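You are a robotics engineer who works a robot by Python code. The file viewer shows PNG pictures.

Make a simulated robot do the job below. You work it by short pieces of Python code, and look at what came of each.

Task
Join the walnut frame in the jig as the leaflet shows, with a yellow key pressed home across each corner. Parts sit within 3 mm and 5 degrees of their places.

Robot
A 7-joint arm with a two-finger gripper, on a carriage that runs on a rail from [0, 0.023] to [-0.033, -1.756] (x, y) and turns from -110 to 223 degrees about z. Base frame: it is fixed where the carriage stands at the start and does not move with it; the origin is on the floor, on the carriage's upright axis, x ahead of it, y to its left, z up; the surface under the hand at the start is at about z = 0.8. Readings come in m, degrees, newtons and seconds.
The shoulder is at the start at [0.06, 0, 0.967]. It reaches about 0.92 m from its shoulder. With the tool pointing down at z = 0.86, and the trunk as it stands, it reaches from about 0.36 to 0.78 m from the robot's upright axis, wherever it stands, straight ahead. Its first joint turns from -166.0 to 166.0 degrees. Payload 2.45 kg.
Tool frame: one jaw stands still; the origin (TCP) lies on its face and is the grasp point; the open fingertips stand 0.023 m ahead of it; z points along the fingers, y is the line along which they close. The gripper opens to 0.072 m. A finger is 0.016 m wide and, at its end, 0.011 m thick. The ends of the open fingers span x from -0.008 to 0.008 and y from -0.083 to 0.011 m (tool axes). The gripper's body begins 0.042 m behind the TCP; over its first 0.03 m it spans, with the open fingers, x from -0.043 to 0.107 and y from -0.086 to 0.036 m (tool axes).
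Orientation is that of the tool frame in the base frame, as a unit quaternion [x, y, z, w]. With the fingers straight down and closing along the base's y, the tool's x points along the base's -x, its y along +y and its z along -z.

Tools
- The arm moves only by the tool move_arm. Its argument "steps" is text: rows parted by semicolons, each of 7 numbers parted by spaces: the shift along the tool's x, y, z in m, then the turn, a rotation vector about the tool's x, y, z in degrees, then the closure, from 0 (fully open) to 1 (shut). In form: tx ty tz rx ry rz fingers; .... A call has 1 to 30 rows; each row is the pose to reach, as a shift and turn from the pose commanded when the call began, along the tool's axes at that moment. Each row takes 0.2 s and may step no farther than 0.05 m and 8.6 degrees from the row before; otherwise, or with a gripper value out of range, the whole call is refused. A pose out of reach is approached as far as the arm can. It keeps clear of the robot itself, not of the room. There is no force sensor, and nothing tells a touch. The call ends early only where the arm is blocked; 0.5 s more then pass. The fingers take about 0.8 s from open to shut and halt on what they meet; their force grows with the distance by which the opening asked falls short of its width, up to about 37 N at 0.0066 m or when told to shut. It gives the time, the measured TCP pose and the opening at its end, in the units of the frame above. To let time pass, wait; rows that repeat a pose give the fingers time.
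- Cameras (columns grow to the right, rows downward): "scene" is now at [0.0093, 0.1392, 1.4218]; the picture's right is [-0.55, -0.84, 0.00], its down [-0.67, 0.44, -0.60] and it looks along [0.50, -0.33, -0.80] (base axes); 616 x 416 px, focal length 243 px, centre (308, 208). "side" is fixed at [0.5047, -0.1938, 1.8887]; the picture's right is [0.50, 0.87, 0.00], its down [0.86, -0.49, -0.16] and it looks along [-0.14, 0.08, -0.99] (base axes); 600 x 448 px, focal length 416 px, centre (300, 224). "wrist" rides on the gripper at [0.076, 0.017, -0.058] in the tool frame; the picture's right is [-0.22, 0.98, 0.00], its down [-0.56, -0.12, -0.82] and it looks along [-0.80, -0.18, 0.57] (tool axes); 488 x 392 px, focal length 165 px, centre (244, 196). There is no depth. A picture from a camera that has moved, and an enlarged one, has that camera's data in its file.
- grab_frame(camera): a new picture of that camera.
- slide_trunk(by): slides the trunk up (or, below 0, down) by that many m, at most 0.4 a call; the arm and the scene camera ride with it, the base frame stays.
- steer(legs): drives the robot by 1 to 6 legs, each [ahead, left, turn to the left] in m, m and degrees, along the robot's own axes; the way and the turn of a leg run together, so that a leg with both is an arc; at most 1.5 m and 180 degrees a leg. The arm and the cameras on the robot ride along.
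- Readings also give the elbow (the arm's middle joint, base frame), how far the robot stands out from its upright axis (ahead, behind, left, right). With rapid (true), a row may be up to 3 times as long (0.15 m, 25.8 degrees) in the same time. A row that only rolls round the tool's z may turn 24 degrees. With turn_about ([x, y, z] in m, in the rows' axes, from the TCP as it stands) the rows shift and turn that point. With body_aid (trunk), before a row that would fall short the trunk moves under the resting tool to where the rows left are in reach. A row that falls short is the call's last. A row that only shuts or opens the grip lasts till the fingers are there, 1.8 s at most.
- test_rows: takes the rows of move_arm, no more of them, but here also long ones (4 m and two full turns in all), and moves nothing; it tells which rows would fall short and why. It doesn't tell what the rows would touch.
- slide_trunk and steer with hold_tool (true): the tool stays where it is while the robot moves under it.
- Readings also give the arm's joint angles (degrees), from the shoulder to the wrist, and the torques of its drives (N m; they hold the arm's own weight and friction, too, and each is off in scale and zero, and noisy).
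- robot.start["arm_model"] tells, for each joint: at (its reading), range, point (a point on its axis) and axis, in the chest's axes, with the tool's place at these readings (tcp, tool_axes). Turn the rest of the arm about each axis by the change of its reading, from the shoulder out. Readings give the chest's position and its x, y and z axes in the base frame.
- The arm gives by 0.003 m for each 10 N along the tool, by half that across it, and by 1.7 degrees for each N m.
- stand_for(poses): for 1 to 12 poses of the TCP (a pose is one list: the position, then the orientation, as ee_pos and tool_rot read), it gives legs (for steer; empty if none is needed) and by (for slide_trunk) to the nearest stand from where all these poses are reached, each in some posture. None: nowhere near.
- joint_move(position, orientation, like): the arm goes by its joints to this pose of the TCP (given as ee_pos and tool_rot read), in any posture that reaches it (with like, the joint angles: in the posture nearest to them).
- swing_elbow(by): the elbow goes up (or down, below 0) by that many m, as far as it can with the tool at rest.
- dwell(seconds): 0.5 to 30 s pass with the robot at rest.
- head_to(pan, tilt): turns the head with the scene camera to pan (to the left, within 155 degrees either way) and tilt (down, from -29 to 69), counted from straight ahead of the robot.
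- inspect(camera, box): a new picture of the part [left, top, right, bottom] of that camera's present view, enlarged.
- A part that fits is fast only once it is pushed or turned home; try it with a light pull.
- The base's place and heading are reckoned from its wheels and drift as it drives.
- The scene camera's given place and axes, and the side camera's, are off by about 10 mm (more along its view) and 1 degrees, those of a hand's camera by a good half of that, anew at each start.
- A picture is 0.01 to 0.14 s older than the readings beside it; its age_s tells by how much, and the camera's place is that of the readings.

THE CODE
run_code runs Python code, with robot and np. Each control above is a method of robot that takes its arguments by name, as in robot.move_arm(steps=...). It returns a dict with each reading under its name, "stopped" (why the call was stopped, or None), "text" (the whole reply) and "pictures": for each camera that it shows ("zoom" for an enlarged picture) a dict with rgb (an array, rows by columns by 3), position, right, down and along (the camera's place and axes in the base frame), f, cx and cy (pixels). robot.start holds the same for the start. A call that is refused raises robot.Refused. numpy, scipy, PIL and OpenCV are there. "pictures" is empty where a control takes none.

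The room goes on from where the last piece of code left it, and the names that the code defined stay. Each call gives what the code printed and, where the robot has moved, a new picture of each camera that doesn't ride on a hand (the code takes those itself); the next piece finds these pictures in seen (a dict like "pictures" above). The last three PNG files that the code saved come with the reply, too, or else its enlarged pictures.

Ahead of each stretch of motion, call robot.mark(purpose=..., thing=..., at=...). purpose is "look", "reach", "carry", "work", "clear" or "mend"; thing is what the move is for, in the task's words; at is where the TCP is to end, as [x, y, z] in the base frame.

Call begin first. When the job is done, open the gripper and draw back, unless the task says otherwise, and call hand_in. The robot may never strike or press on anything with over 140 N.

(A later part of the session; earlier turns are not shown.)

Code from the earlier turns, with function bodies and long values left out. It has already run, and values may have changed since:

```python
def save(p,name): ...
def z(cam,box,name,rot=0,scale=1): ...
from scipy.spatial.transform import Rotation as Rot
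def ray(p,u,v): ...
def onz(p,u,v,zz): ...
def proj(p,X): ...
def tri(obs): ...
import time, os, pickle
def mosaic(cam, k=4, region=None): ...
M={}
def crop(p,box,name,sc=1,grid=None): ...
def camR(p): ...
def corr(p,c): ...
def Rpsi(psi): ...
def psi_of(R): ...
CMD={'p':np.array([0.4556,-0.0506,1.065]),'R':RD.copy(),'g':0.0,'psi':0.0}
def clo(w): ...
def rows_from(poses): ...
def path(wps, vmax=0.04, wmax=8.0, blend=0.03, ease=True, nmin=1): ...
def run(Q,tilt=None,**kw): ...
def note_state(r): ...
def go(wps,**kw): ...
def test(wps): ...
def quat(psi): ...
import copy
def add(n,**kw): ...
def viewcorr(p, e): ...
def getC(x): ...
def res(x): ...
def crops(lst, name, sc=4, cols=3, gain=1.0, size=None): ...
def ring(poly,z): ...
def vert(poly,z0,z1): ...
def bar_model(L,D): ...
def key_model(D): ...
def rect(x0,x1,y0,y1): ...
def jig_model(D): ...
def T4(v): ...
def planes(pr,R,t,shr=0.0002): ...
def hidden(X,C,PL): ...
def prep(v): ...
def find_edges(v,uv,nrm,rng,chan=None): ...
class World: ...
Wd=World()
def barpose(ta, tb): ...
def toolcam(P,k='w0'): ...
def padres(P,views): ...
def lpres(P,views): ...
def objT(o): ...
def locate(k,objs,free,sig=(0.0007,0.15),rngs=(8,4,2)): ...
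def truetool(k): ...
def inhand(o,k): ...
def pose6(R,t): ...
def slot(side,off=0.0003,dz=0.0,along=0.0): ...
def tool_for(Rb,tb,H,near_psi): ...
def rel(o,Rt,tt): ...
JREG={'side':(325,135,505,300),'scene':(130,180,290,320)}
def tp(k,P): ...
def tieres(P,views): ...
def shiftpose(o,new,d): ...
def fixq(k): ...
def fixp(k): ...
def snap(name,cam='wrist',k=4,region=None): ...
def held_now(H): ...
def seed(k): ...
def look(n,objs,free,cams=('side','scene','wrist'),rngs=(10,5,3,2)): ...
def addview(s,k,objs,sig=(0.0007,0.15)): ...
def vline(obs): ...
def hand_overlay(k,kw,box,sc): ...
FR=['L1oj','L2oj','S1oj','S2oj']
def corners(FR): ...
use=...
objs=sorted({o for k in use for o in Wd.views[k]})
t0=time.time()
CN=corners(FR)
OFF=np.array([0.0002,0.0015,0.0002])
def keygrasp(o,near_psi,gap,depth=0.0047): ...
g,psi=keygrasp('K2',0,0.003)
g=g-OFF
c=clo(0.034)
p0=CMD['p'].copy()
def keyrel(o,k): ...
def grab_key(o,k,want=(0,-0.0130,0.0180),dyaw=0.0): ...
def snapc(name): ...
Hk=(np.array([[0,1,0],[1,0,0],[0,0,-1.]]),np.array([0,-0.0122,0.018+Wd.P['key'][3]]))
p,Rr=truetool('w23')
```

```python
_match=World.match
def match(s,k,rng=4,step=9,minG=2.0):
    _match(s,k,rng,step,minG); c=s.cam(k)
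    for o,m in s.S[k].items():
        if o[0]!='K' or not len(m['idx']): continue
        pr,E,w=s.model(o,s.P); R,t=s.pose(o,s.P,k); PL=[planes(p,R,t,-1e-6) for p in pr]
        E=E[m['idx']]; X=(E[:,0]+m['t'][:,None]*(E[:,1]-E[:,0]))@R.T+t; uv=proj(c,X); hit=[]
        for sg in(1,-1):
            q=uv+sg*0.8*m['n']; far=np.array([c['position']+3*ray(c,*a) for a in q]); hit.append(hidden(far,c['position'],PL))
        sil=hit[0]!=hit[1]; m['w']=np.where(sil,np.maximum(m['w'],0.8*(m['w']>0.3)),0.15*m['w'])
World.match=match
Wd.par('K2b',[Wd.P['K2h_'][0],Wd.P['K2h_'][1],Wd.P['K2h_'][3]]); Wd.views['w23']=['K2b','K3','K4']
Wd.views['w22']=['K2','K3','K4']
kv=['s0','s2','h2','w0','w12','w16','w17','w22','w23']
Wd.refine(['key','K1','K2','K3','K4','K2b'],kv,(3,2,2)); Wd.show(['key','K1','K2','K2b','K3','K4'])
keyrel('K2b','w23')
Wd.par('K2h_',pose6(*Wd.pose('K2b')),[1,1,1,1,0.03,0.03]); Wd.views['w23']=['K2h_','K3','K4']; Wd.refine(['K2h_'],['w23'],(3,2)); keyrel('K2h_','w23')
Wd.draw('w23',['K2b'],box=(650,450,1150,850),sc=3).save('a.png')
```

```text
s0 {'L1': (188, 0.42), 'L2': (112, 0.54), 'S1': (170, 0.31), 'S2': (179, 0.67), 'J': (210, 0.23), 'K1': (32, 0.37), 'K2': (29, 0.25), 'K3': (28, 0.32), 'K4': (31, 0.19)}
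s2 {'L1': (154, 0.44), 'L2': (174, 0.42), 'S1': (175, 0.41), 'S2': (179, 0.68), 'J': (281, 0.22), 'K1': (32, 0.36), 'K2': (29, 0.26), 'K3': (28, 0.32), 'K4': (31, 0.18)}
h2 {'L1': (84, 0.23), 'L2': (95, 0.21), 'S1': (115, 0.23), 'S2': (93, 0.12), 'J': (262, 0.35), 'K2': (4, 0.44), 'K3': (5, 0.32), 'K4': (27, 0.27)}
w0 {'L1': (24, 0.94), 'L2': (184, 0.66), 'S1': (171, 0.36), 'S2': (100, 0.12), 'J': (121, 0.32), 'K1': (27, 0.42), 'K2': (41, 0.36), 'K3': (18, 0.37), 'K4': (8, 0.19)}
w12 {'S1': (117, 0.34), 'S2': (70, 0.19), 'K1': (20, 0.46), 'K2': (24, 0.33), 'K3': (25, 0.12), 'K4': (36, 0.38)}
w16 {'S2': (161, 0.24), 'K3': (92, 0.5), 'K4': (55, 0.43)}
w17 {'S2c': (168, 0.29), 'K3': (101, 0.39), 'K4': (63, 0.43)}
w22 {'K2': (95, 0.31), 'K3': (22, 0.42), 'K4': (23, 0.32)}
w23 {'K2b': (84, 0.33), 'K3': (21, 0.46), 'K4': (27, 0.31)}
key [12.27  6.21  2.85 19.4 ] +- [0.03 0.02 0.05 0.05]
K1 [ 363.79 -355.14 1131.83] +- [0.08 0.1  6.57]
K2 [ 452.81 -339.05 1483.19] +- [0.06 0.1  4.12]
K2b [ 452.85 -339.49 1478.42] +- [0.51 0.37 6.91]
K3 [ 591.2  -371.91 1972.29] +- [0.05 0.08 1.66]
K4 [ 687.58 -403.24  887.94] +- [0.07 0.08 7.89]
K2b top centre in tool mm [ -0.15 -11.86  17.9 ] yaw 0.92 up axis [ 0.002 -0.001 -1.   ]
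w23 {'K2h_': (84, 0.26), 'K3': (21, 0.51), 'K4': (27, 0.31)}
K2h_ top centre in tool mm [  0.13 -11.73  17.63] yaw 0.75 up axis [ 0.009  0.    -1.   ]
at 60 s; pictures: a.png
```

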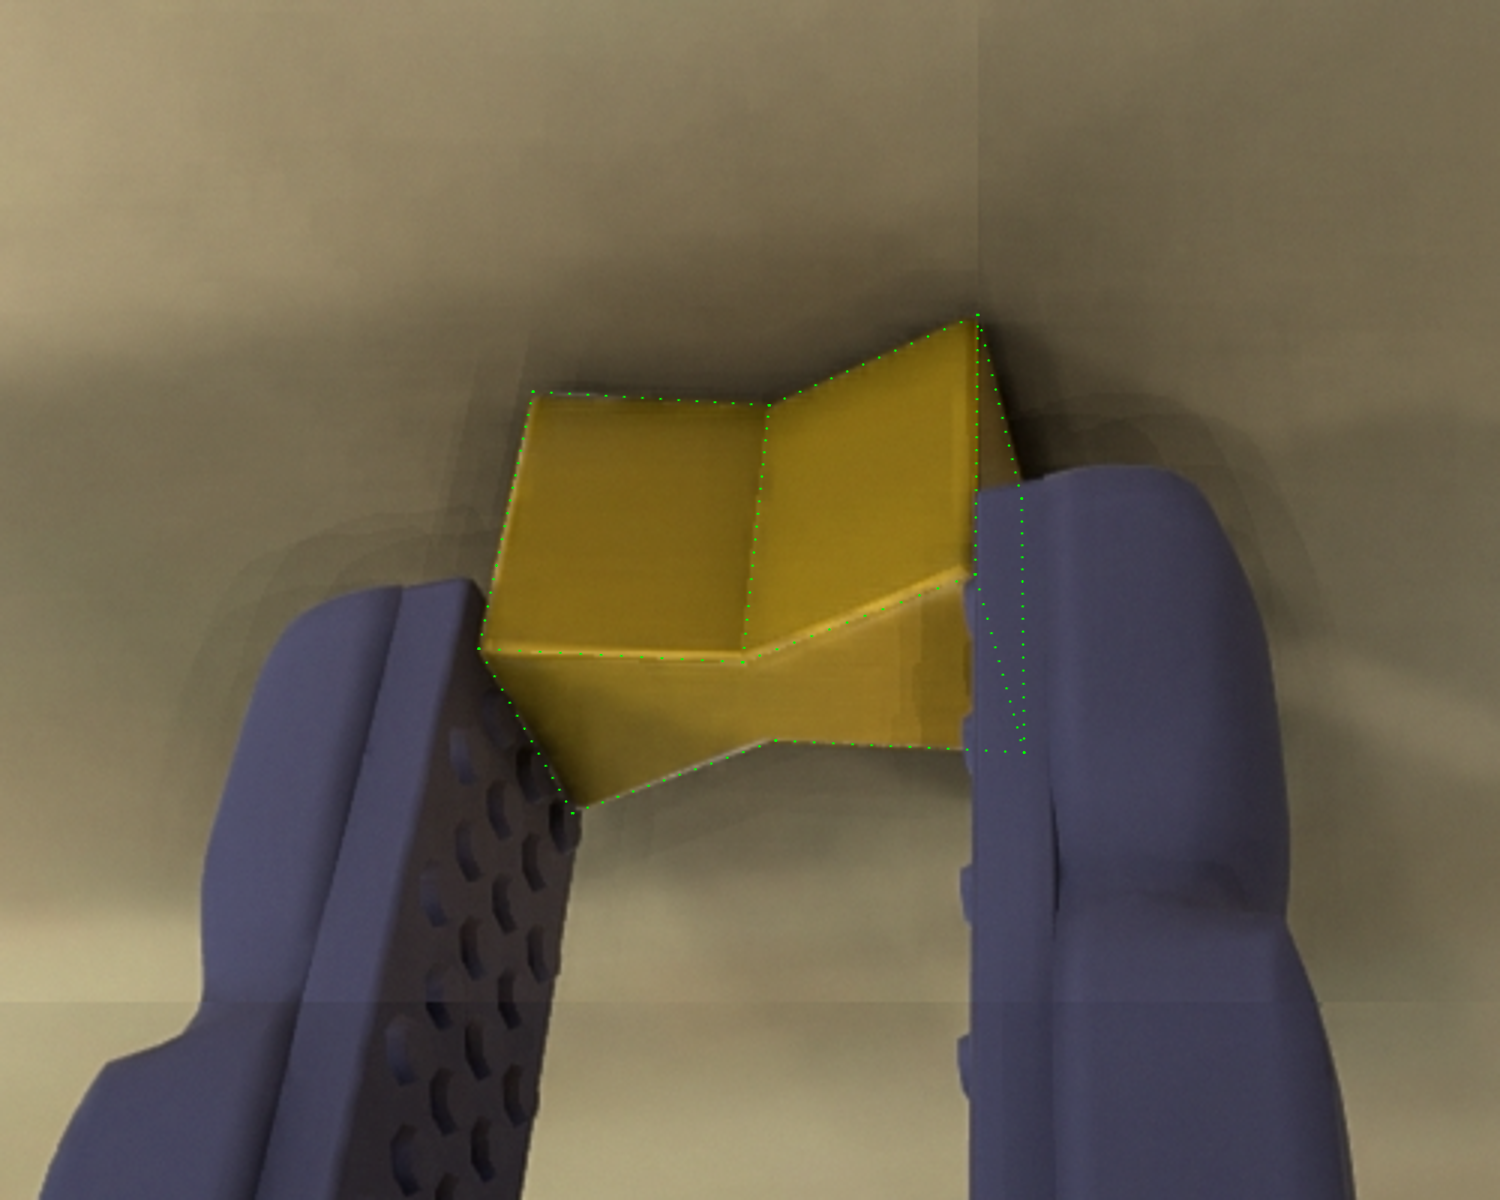

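```python
HK=inhand('K2b','w23')
def keytarget(cn,H,near_psi):
    c,m,n,gap,sh=cn; ax=H[0][:,0]*np.sign(H[0][1,0]); ky=np.degrees(np.arctan2(-ax[0],ax[1]))
    ps=np.degrees(np.arctan2(n[1],n[0]))-90; ps+=180*np.round((near_psi-ps)/180); ps+=0.5*ky   # tool z points down
    return c-Rpsi(ps)@H[1],ps
pt,ps=keytarget(CN['near-right'],HK,44); OFF=np.array([0.0002,0.0008,0.0002]); pt=pt-OFF; print(pt,ps)
robot.mark(purpose='carry',thing='first yellow key',at=(pt-[0,0,0.013]).tolist())
p0=CMD['p'].copy()
Q=path([(p0+[0,0.002,0.045],CMD['psi'],1),((0.40,-0.10,0.905),20,1),(pt+[0,0,0.03],ps,1),(pt+[0,0,0.012],ps,1)],vmax=0.04,blend=0.04)
run(np.r_[Q,[np.r_[pt+[0,0,0.006],ps,1],np.r_[pt+[0,0,0.003],ps,1]]])
def keyfit(n,ko,H,FR,cn,others=(),cams=('side','scene','wrist'),freebars=True,rngs=(12,6,3,2),tilt=0.01):
    v=held_now(H); Wd.par(ko,v,[1,1,1,1,tilt,tilt])
    for o in FR: Wd.prior[o]=(Wd.P[o].copy(),np.array([0.0005,0.0005,0.004]))
    ks=look(n,[ko]+FR+['J']+list(others),[ko]+(FR if freebars else []),cams=cams,rngs=rngs)
    return keyerr(ko,'w'+n,FR,cn)
def keyerr(ko,kw,FR,cn):
    C=corners(FR); c,m,nn,gap,sh=C[cn]; R,t=Wd.pose(ko); p,Rr=truetool(kw)
    ax=R[:,0]*np.sign(R[:,0]@nn); yaw=np.degrees(np.arctan2(np.cross(nn,ax)[2],nn@ax)); d=t-c
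    print('key bottom off pocket: xyz',np.round(d*1000,2),'along key %.2f across %.2f'%(d@nn*1000,d@m*1000),'yaw %.2f'%yaw,'up',np.round(R[:,2],3),'true-cmd',np.round((p-CMD['p'])*1000,2))
    keyrel(ko,kw); return d,yaw
JREG['side']=(325,135,505,300)
def newbars(FR,tag):
    N=[o[:2]+tag+'j' for o in FR]
    for a,b in zip(N,FR): Wd.par(a,Wd.P[b])
    return N
FR=newbars(FR,'p')
d,yaw=keyfit('24','K2x',HK,FR,'near-right')
Wd.draw('w24').save('a.png'); Wd.draw('w24',box=(650,380,1150,780),sc=3).save('b.png')
```

```text
[0.3688 0.0755 0.8723] 44.30359683983491
t 63.1 ee [0.3675 0.0759 0.8738] err mm [-1.3  0.4 -1.5] rot err [0.21 0.09 0.11] w 0.0236 J [-10.0, 17.7, 4.3, 140.3, -9.3, 25.6, -34.1] T [1.51, -17.5, -0.21, -4.89, -0.16, -0.25, -0.15] chest [-0.0008, 0.001, 0.9661]
s24 {'K2x': (1, 0.19), 'L1pj': (115, 0.29), 'L2pj': (165, 0.58), 'S1pj': (111, 0.27), 'S2pj': (165, 0.46), 'J': (208, 0.26)}
h24 {'K2x': (17, 0.4), 'L1pj': (109, 0.19), 'L2pj': (126, 0.31), 'S1pj': (29, 0.67), 'S2pj': (146, 0.42), 'J': (162, 0.38)}
w24 {'K2x': (84, 0.22), 'L1pj': (120, 0.29), 'L2pj': (67, 0.45), 'S1pj': (98, 0.49), 'S2pj': (100, 0.31), 'J': (242, 0.39)}
near-right [0.3773 0.068  0.835 ] gap 0.13 shear 0.29 axis -46.2
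far-right [0.5468 0.0643 0.835 ] gap 0.85 shear -0.91 axis 43.8
far-left [0.5519 0.2931 0.835 ] gap 0.74 shear -0.08 axis 133.9
near-left [0.3825 0.2964 0.835 ] gap 0.72 shear -0.84 axis -136.1
key bottom off pocket: xyz [-0.93  1.25  2.48] along key -1.55 across 0.20 yaw 0.35 up [-0.002 -0.008  1.   ] true-cmd [-0.55  1.98 -0.65]
K2x top centre in tool mm [  0.12 -11.7   17.68] yaw 0.34 up axis [ 0.003 -0.    -1.   ]
at 63 s; pictures: scene, side, a.png, b.png
```

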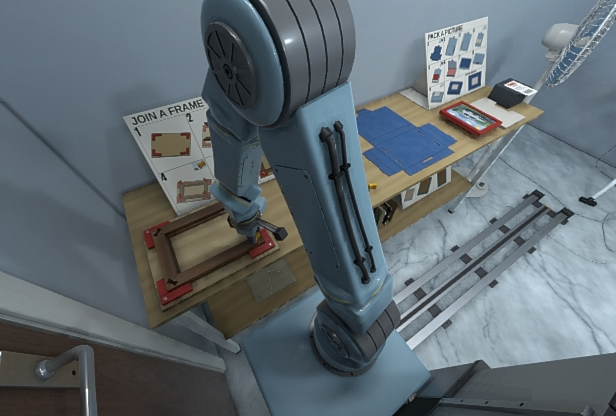

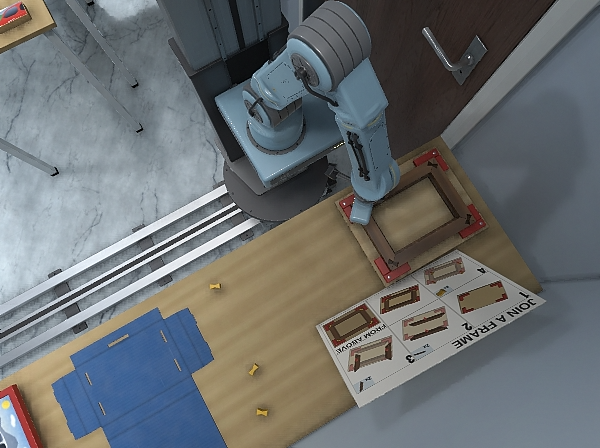

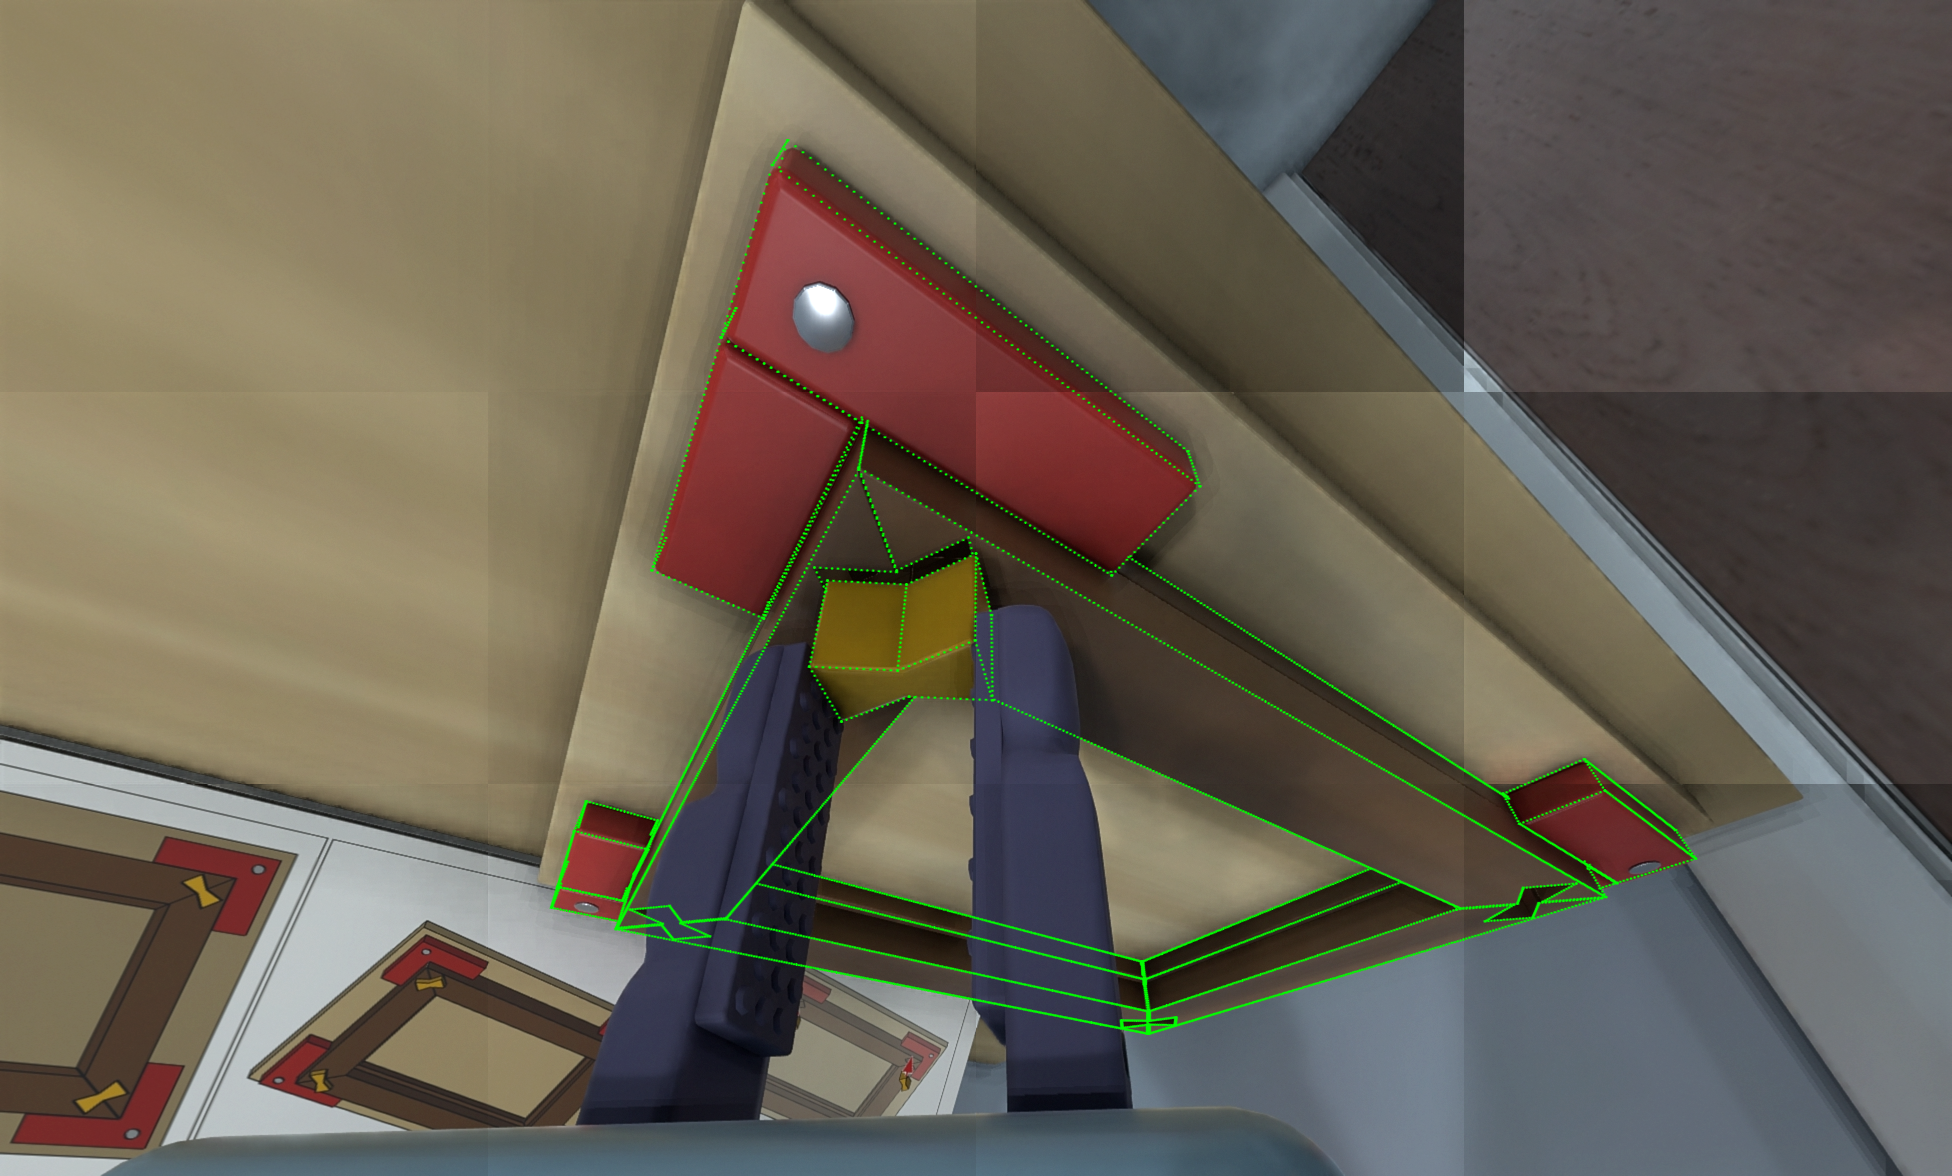

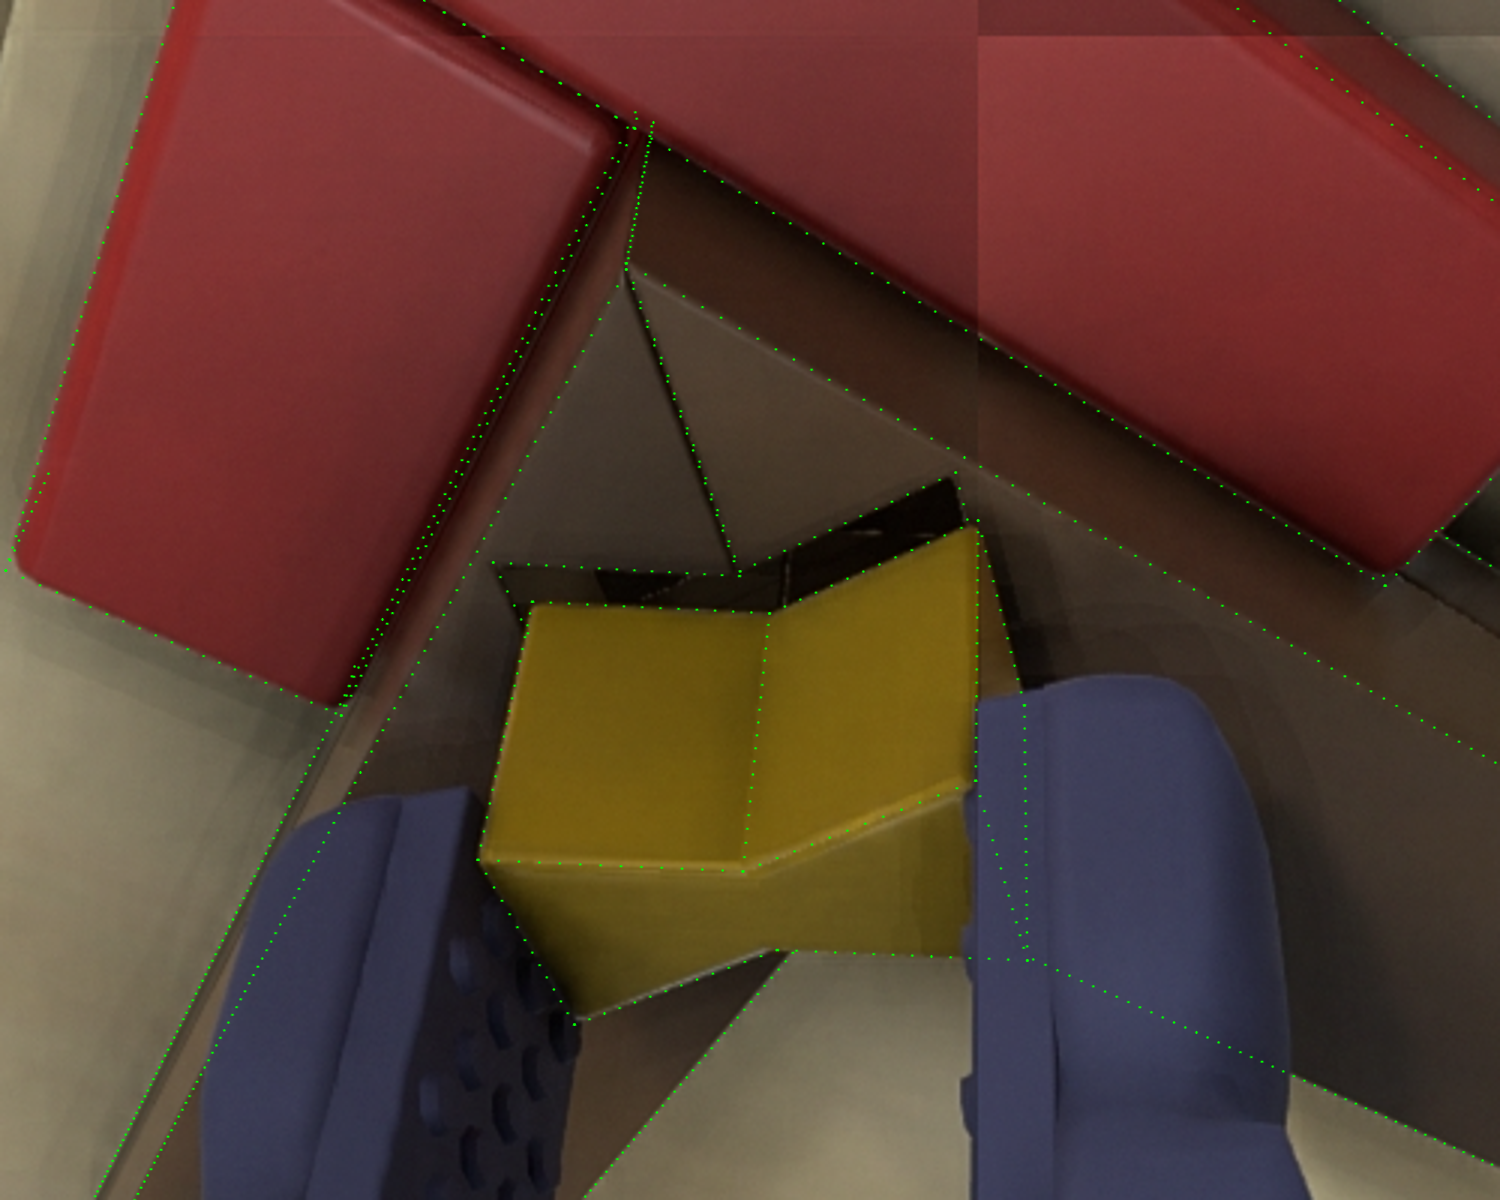

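```python
HK=inhand('K2x','w24')
def nudge(d,dz,dyaw=0.0,n=2):
    global OFF
    p=CMD['p']+[-d[0],-d[1],dz]; run([np.r_[p,CMD['psi']+dyaw,CMD['g']]]*n)
OFF=truetool('w24')[0]-CMD['p']
nudge(d,-0.0012)
d,yaw=keyfit('25','K2y',HK,FR,'near-right',cams=('wrist',),freebars=False,rngs=(10,5,3,2),tilt=0.004)
Wd.draw('w25',box=(650,380,1150,780),sc=3).save('b.png')
```

```text
t 63.7 ee [0.3684 0.0743 0.8731] err mm [-1.3  0.1 -1. ] rot err [ 0.26 -0.02  0.11] w 0.0236 J [-9.7, 17.9, 4.3, 140.3, -9.3, 25.3, -34.3] T [1.21, -16.57, -0.4, -4.44, -0.24, 0.0, -0.16] chest [-0.0009, 0.001, 0.9661]
w25 {'K2y': (84, 0.29), 'L1pj': (126, 0.31), 'L2pj': (67, 0.48), 'S1pj': (93, 0.65), 'S2pj': (99, 0.36), 'J': (239, 0.39)}
near-right [0.3773 0.068  0.835 ] gap 0.13 shear 0.29 axis -46.2
far-right [0.5468 0.0643 0.835 ] gap 0.85 shear -0.91 axis 43.8
far-left [0.5519 0.2931 0.835 ] gap 0.74 shear -0.08 axis 133.9
near-left [0.3825 0.2964 0.835 ] gap 0.72 shear -0.84 axis -136.1
key bottom off pocket: xyz [ 0.07 -0.34  1.15] along key 0.30 across -0.18 yaw 0.29 up [-0.003 -0.005  1.   ] true-cmd [-0.59  1.64 -0.72]
K2y top centre in tool mm [  0.01 -11.72  17.75] yaw 0.43 up axis [ 0.001  0.002 -1.   ]
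at 64 s; pictures: scene, side, b.png
```

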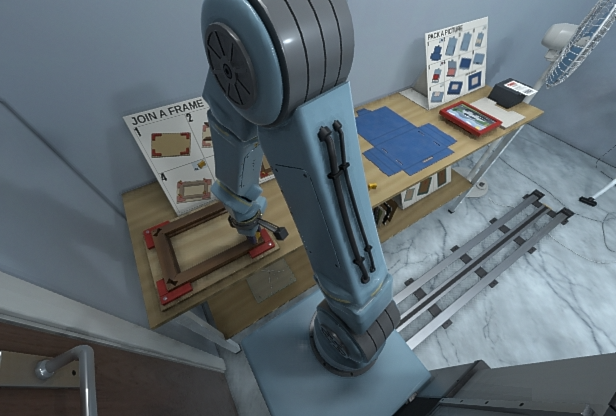

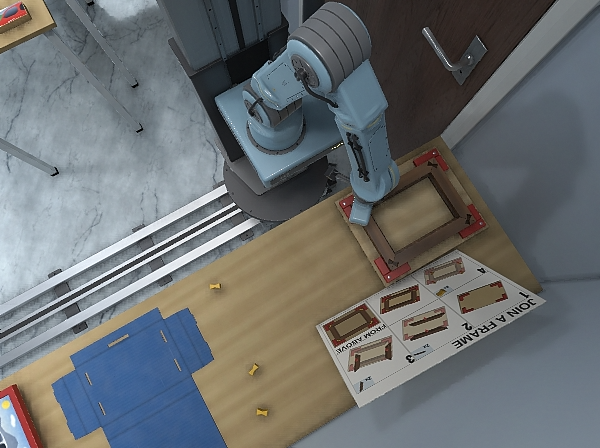

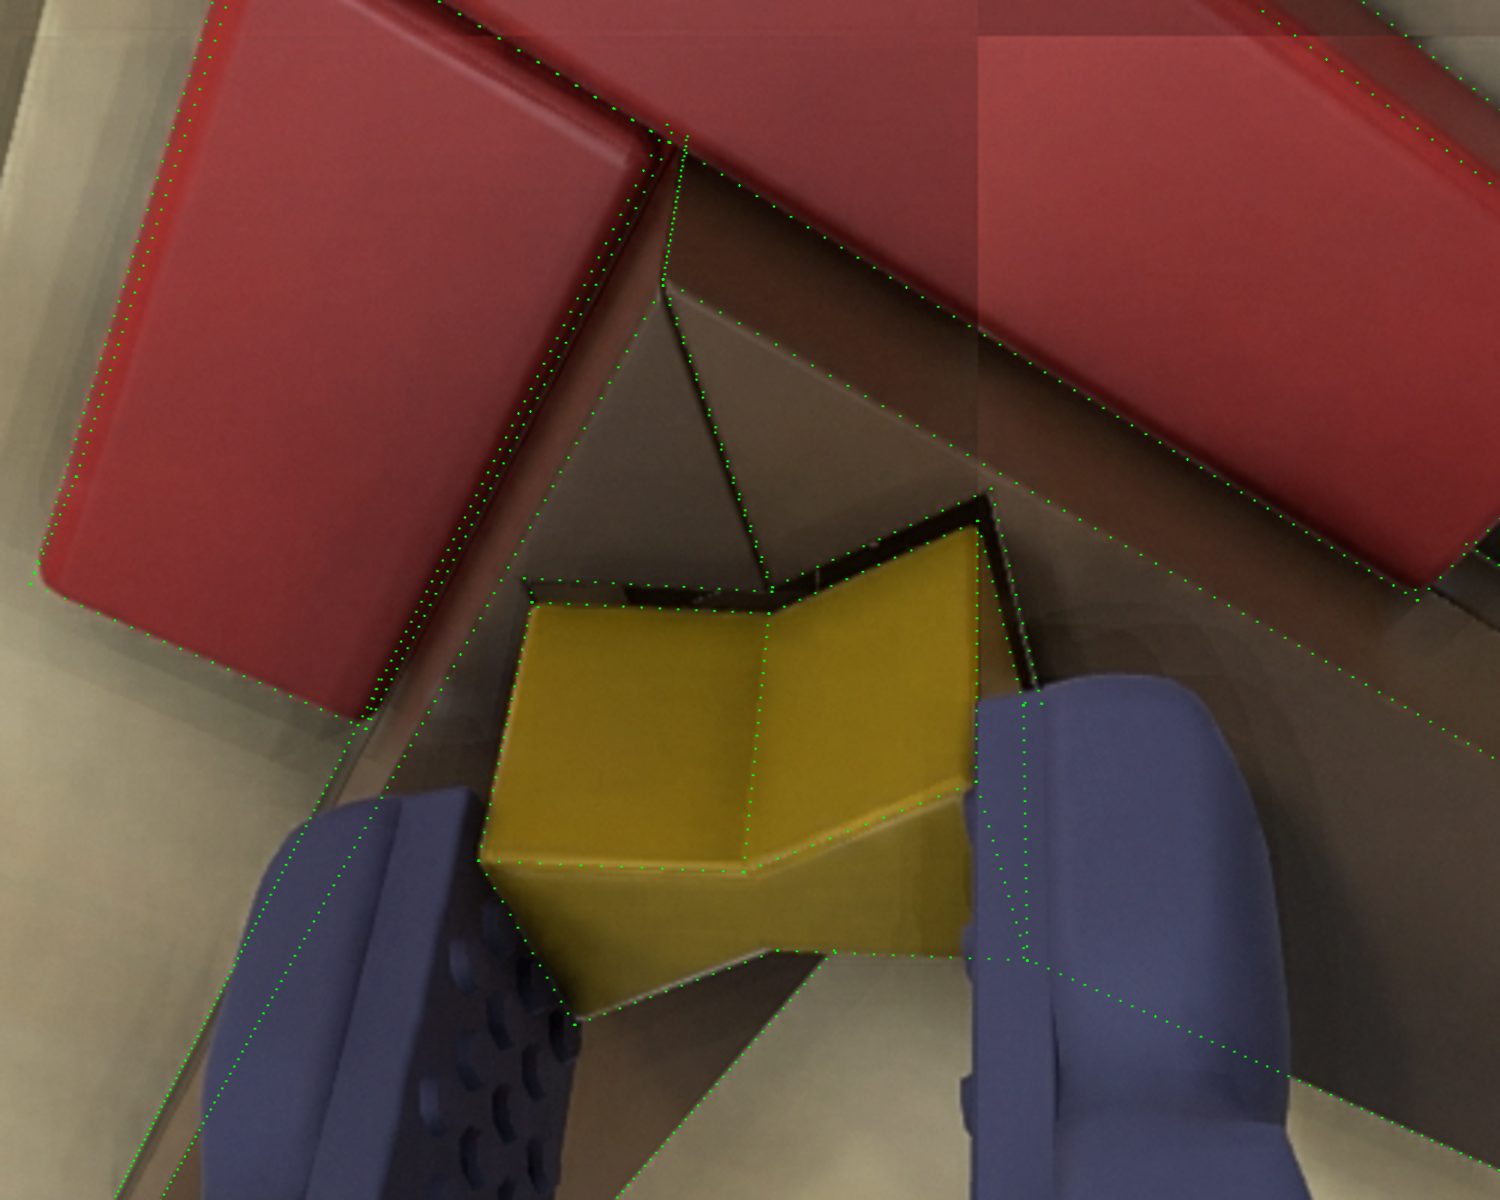

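```python
robot.mark(purpose='work',thing='first yellow key',at=(CMD['p']-[0,0,0.0146]).tolist())
OFF=truetool('w25')[0]-CMD['p']; p0=CMD['p'].copy(); ps=CMD['psi']
run([np.r_[p0+[0,0.00015,-z_],ps,1] for z_ in(0.0012,0.0025,0.004,0.006)])
d,yaw=keyfit('26','K2z',HK,FR,'near-right',cams=('wrist',),freebars=False,rngs=(10,5,3,2),tilt=0.004)
Wd.draw('w26',box=(650,380,1150,780),sc=3).save('b.png')
```

```text
t 64.9 ee [0.3692 0.0744 0.8678] err mm [-0.5  0.  -0.3] rot err [ 0.26 -0.02  0.11] w 0.0236 J [-9.9, 18.8, 4.2, 140.4, -9.2, 24.0, -33.7] T [0.78, -17.08, -0.07, -3.96, -0.19, -0.14, -0.07] chest [-0.0008, 0.001, 0.9661]
w26 {'K2z': (56, 0.29), 'L1pj': (127, 0.32), 'L2pj': (63, 0.4), 'S1pj': (87, 0.79), 'S2pj': (93, 0.32), 'J': (242, 0.58)}
near-right [0.3773 0.068  0.835 ] gap 0.13 shear 0.29 axis -46.2
far-right [0.5468 0.0643 0.835 ] gap 0.85 shear -0.91 axis 43.8
far-left [0.5519 0.2931 0.835 ] gap 0.74 shear -0.08 axis 133.9
near-left [0.3825 0.2964 0.835 ] gap 0.72 shear -0.84 axis -136.1
key bottom off pocket: xyz [ 0.46 -0.39 -4.25] along key 0.60 across 0.06 yaw -0.10 up [-0.002 -0.003  1.   ] true-cmd [-0.1   1.52 -0.23]
K2z top centre in tool mm [  0.1  -11.69  17.64] yaw 0.76 up axis [-0.001  0.003 -1.   ]
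at 65 s; pictures: scene, side, b.png
```

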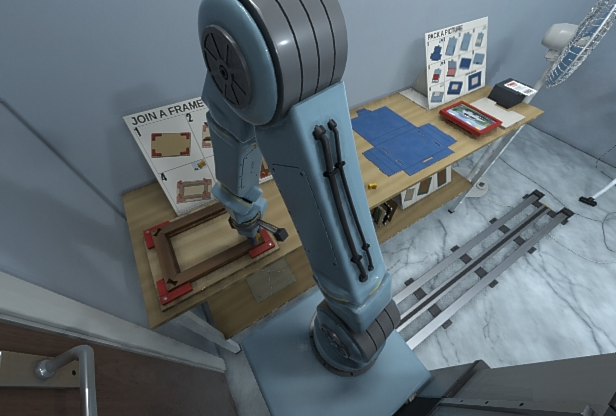

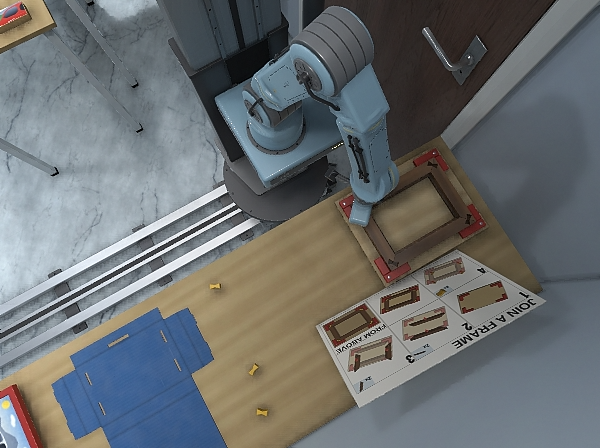

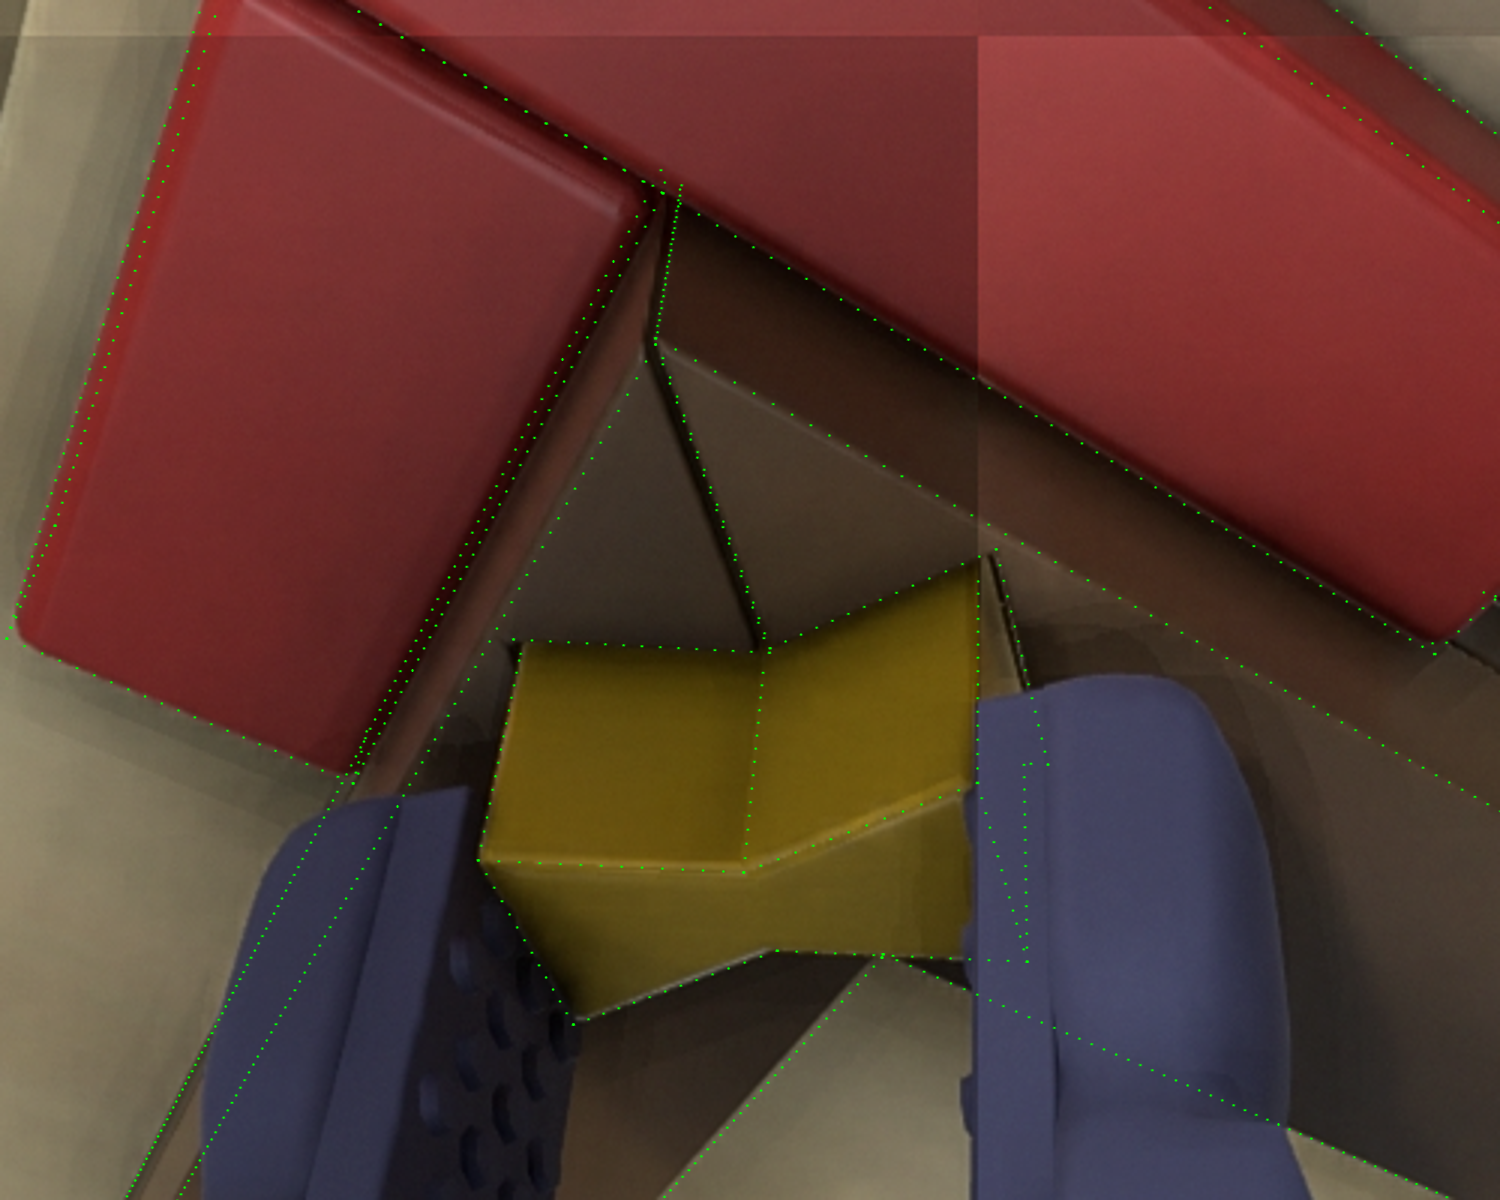

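```python
OFF=truetool('w26')[0]-CMD['p']; p0=CMD['p'].copy(); ps=CMD['psi']
run([np.r_[p0+[-0.0004,0.0003,-z_],ps,1] for z_ in(0.003,0.006,0.009,0.0115,0.0135,0.0135)])
OFF=OFF+[0,0,0.004]
FR=newbars(FR,'q')
d,yaw=keyfit('27','K2w',HK,FR,'near-right',rngs=(14,8,4,2),tilt=0.01)
Wd.draw('w27',box=(650,450,1150,850),sc=3).save('b.png'); crops([('h27',770,350,70)],'a.png',8,1,1.5)
```

```text
t 66.1 ee [0.3687 0.0749 0.8586] err mm [-0.6  0.2  4. ] rot err [-0.17 -0.19  0.  ] w 0.0236 J [-11.0, 20.3, 3.2, 140.8, -9.4, 21.8, -32.0] T [2.06, -13.47, 0.03, -3.77, -0.17, -0.71, -0.13] chest [-0.0014, 0.001, 0.9664]
s27 {'K2w': (1, 0.05), 'L1qj': (116, 0.17), 'L2qj': (164, 0.61), 'S1qj': (111, 0.23), 'S2qj': (164, 0.56), 'J': (202, 0.24)}
h27 {'K2w': (8, 0.34), 'L1qj': (105, 0.2), 'L2qj': (124, 0.35), 'S1qj': (20, 0.49), 'S2qj': (147, 0.49), 'J': (157, 0.45)}
w27 {'K2w': (44, 0.39), 'L1qj': (121, 0.25), 'L2qj': (67, 0.55), 'S1qj': (83, 0.34), 'S2qj': (88, 0.3), 'J': (240, 0.41)}
near-right [0.3775 0.0678 0.835 ] gap 0.78 shear 0.25 axis -46.2
far-right [0.547  0.0643 0.835 ] gap 0.54 shear -0.53 axis 43.8
far-left [0.5519 0.2931 0.835 ] gap 0.79 shear -0.04 axis 133.9
near-left [0.3826 0.2964 0.835 ] gap 0.37 shear -0.52 axis -136.1
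key bottom off pocket: xyz [ -0.25   0.26 -13.29] along key -0.36 across 0.00 yaw -0.22 up [-0.004 -0.003  1.   ] true-cmd [0.01 1.86 3.89]
K2w top centre in tool mm [  0.37 -11.57  17.37] yaw 0.77 up axis [ 0.004 -0.002 -1.   ]
at 66 s; pictures: scene, side, b.png, a.png
```

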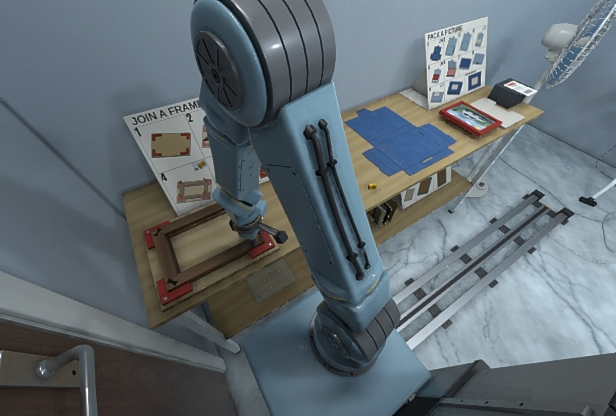

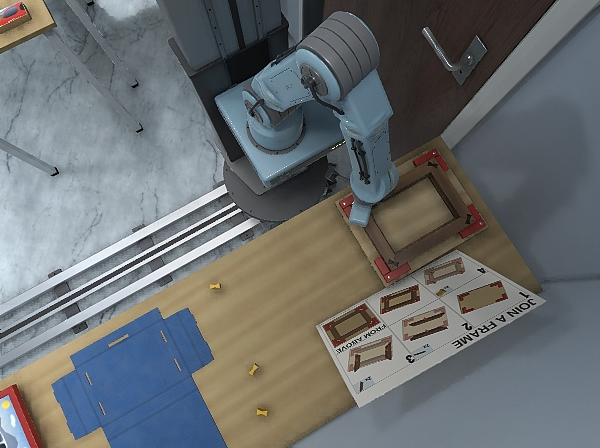

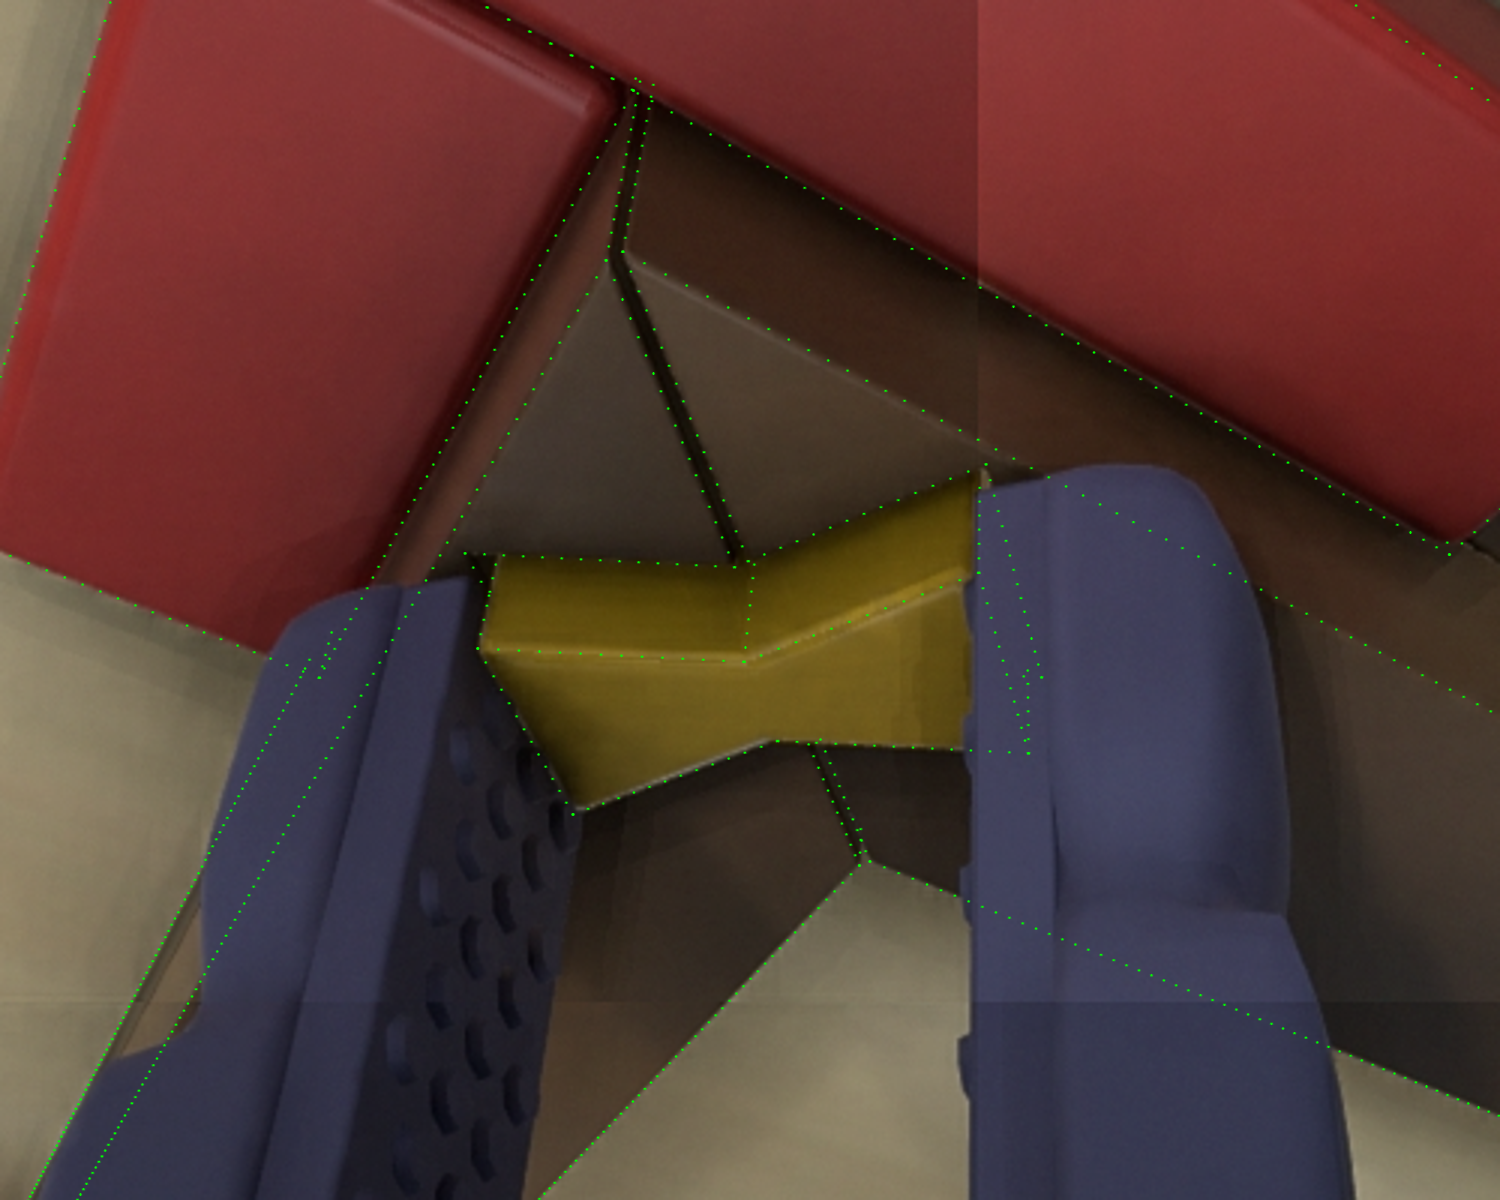

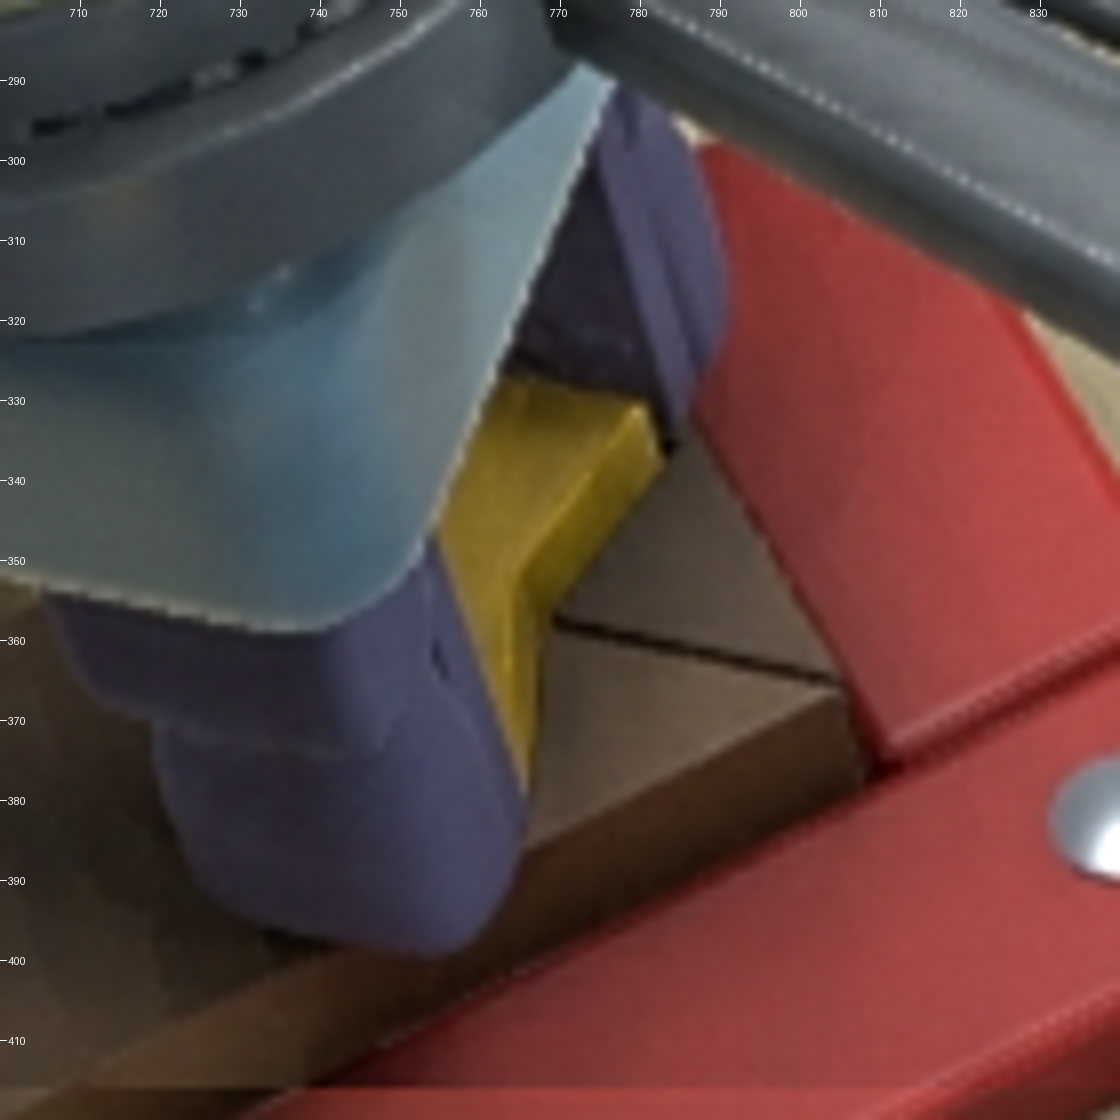

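```python
p0=CMD['p'].copy(); ps=CMD['psi']; seat=p0+[0,0,0.0040]
run([np.r_[p0+[0,0,-z_],ps,1] for z_ in(0.002,0.0038,0.0038)])
run([np.r_[seat+[0,0,z_],ps,1] for z_ in(-0.004,-0.001,0.001,0.0025)])
snap('w28'); snap('h28','scene',6,JREG['scene'])
crops([('w27',900,580,170),('w28',900,580,170)],'a.png',2.6,2,1.6); crops([('h27',770,350,70),('h28',770,350,70)],'b.png',6,2,1.5)
```

```text
t 66.8 ee [0.3687 0.075  0.8585] err mm [-0.6  0.3  7.7] rot err [-0.13 -0.3   0.  ] w 0.0236 J [-11.5, 20.3, 2.9, 140.9, -9.5, 21.5, -31.6] T [0.94, -9.62, -0.22, -1.25, -0.06, -0.48, -0.12] chest [-0.0007, -0.0004, 0.9669]
t 67.9 ee [0.3691 0.0753 0.8599] err mm [-0.2  0.6 -1.2] rot err [-0.11 -0.04  0.  ] w 0.0236 J [-11.0, 19.9, 3.3, 140.7, -9.6, 22.6, -32.2] T [0.98, -18.14, -0.05, -4.58, -0.14, -0.16, -0.11] chest [0.0003, 0.0001, 0.9667]
at 68 s; pictures: scene, side, a.png, b.png
```

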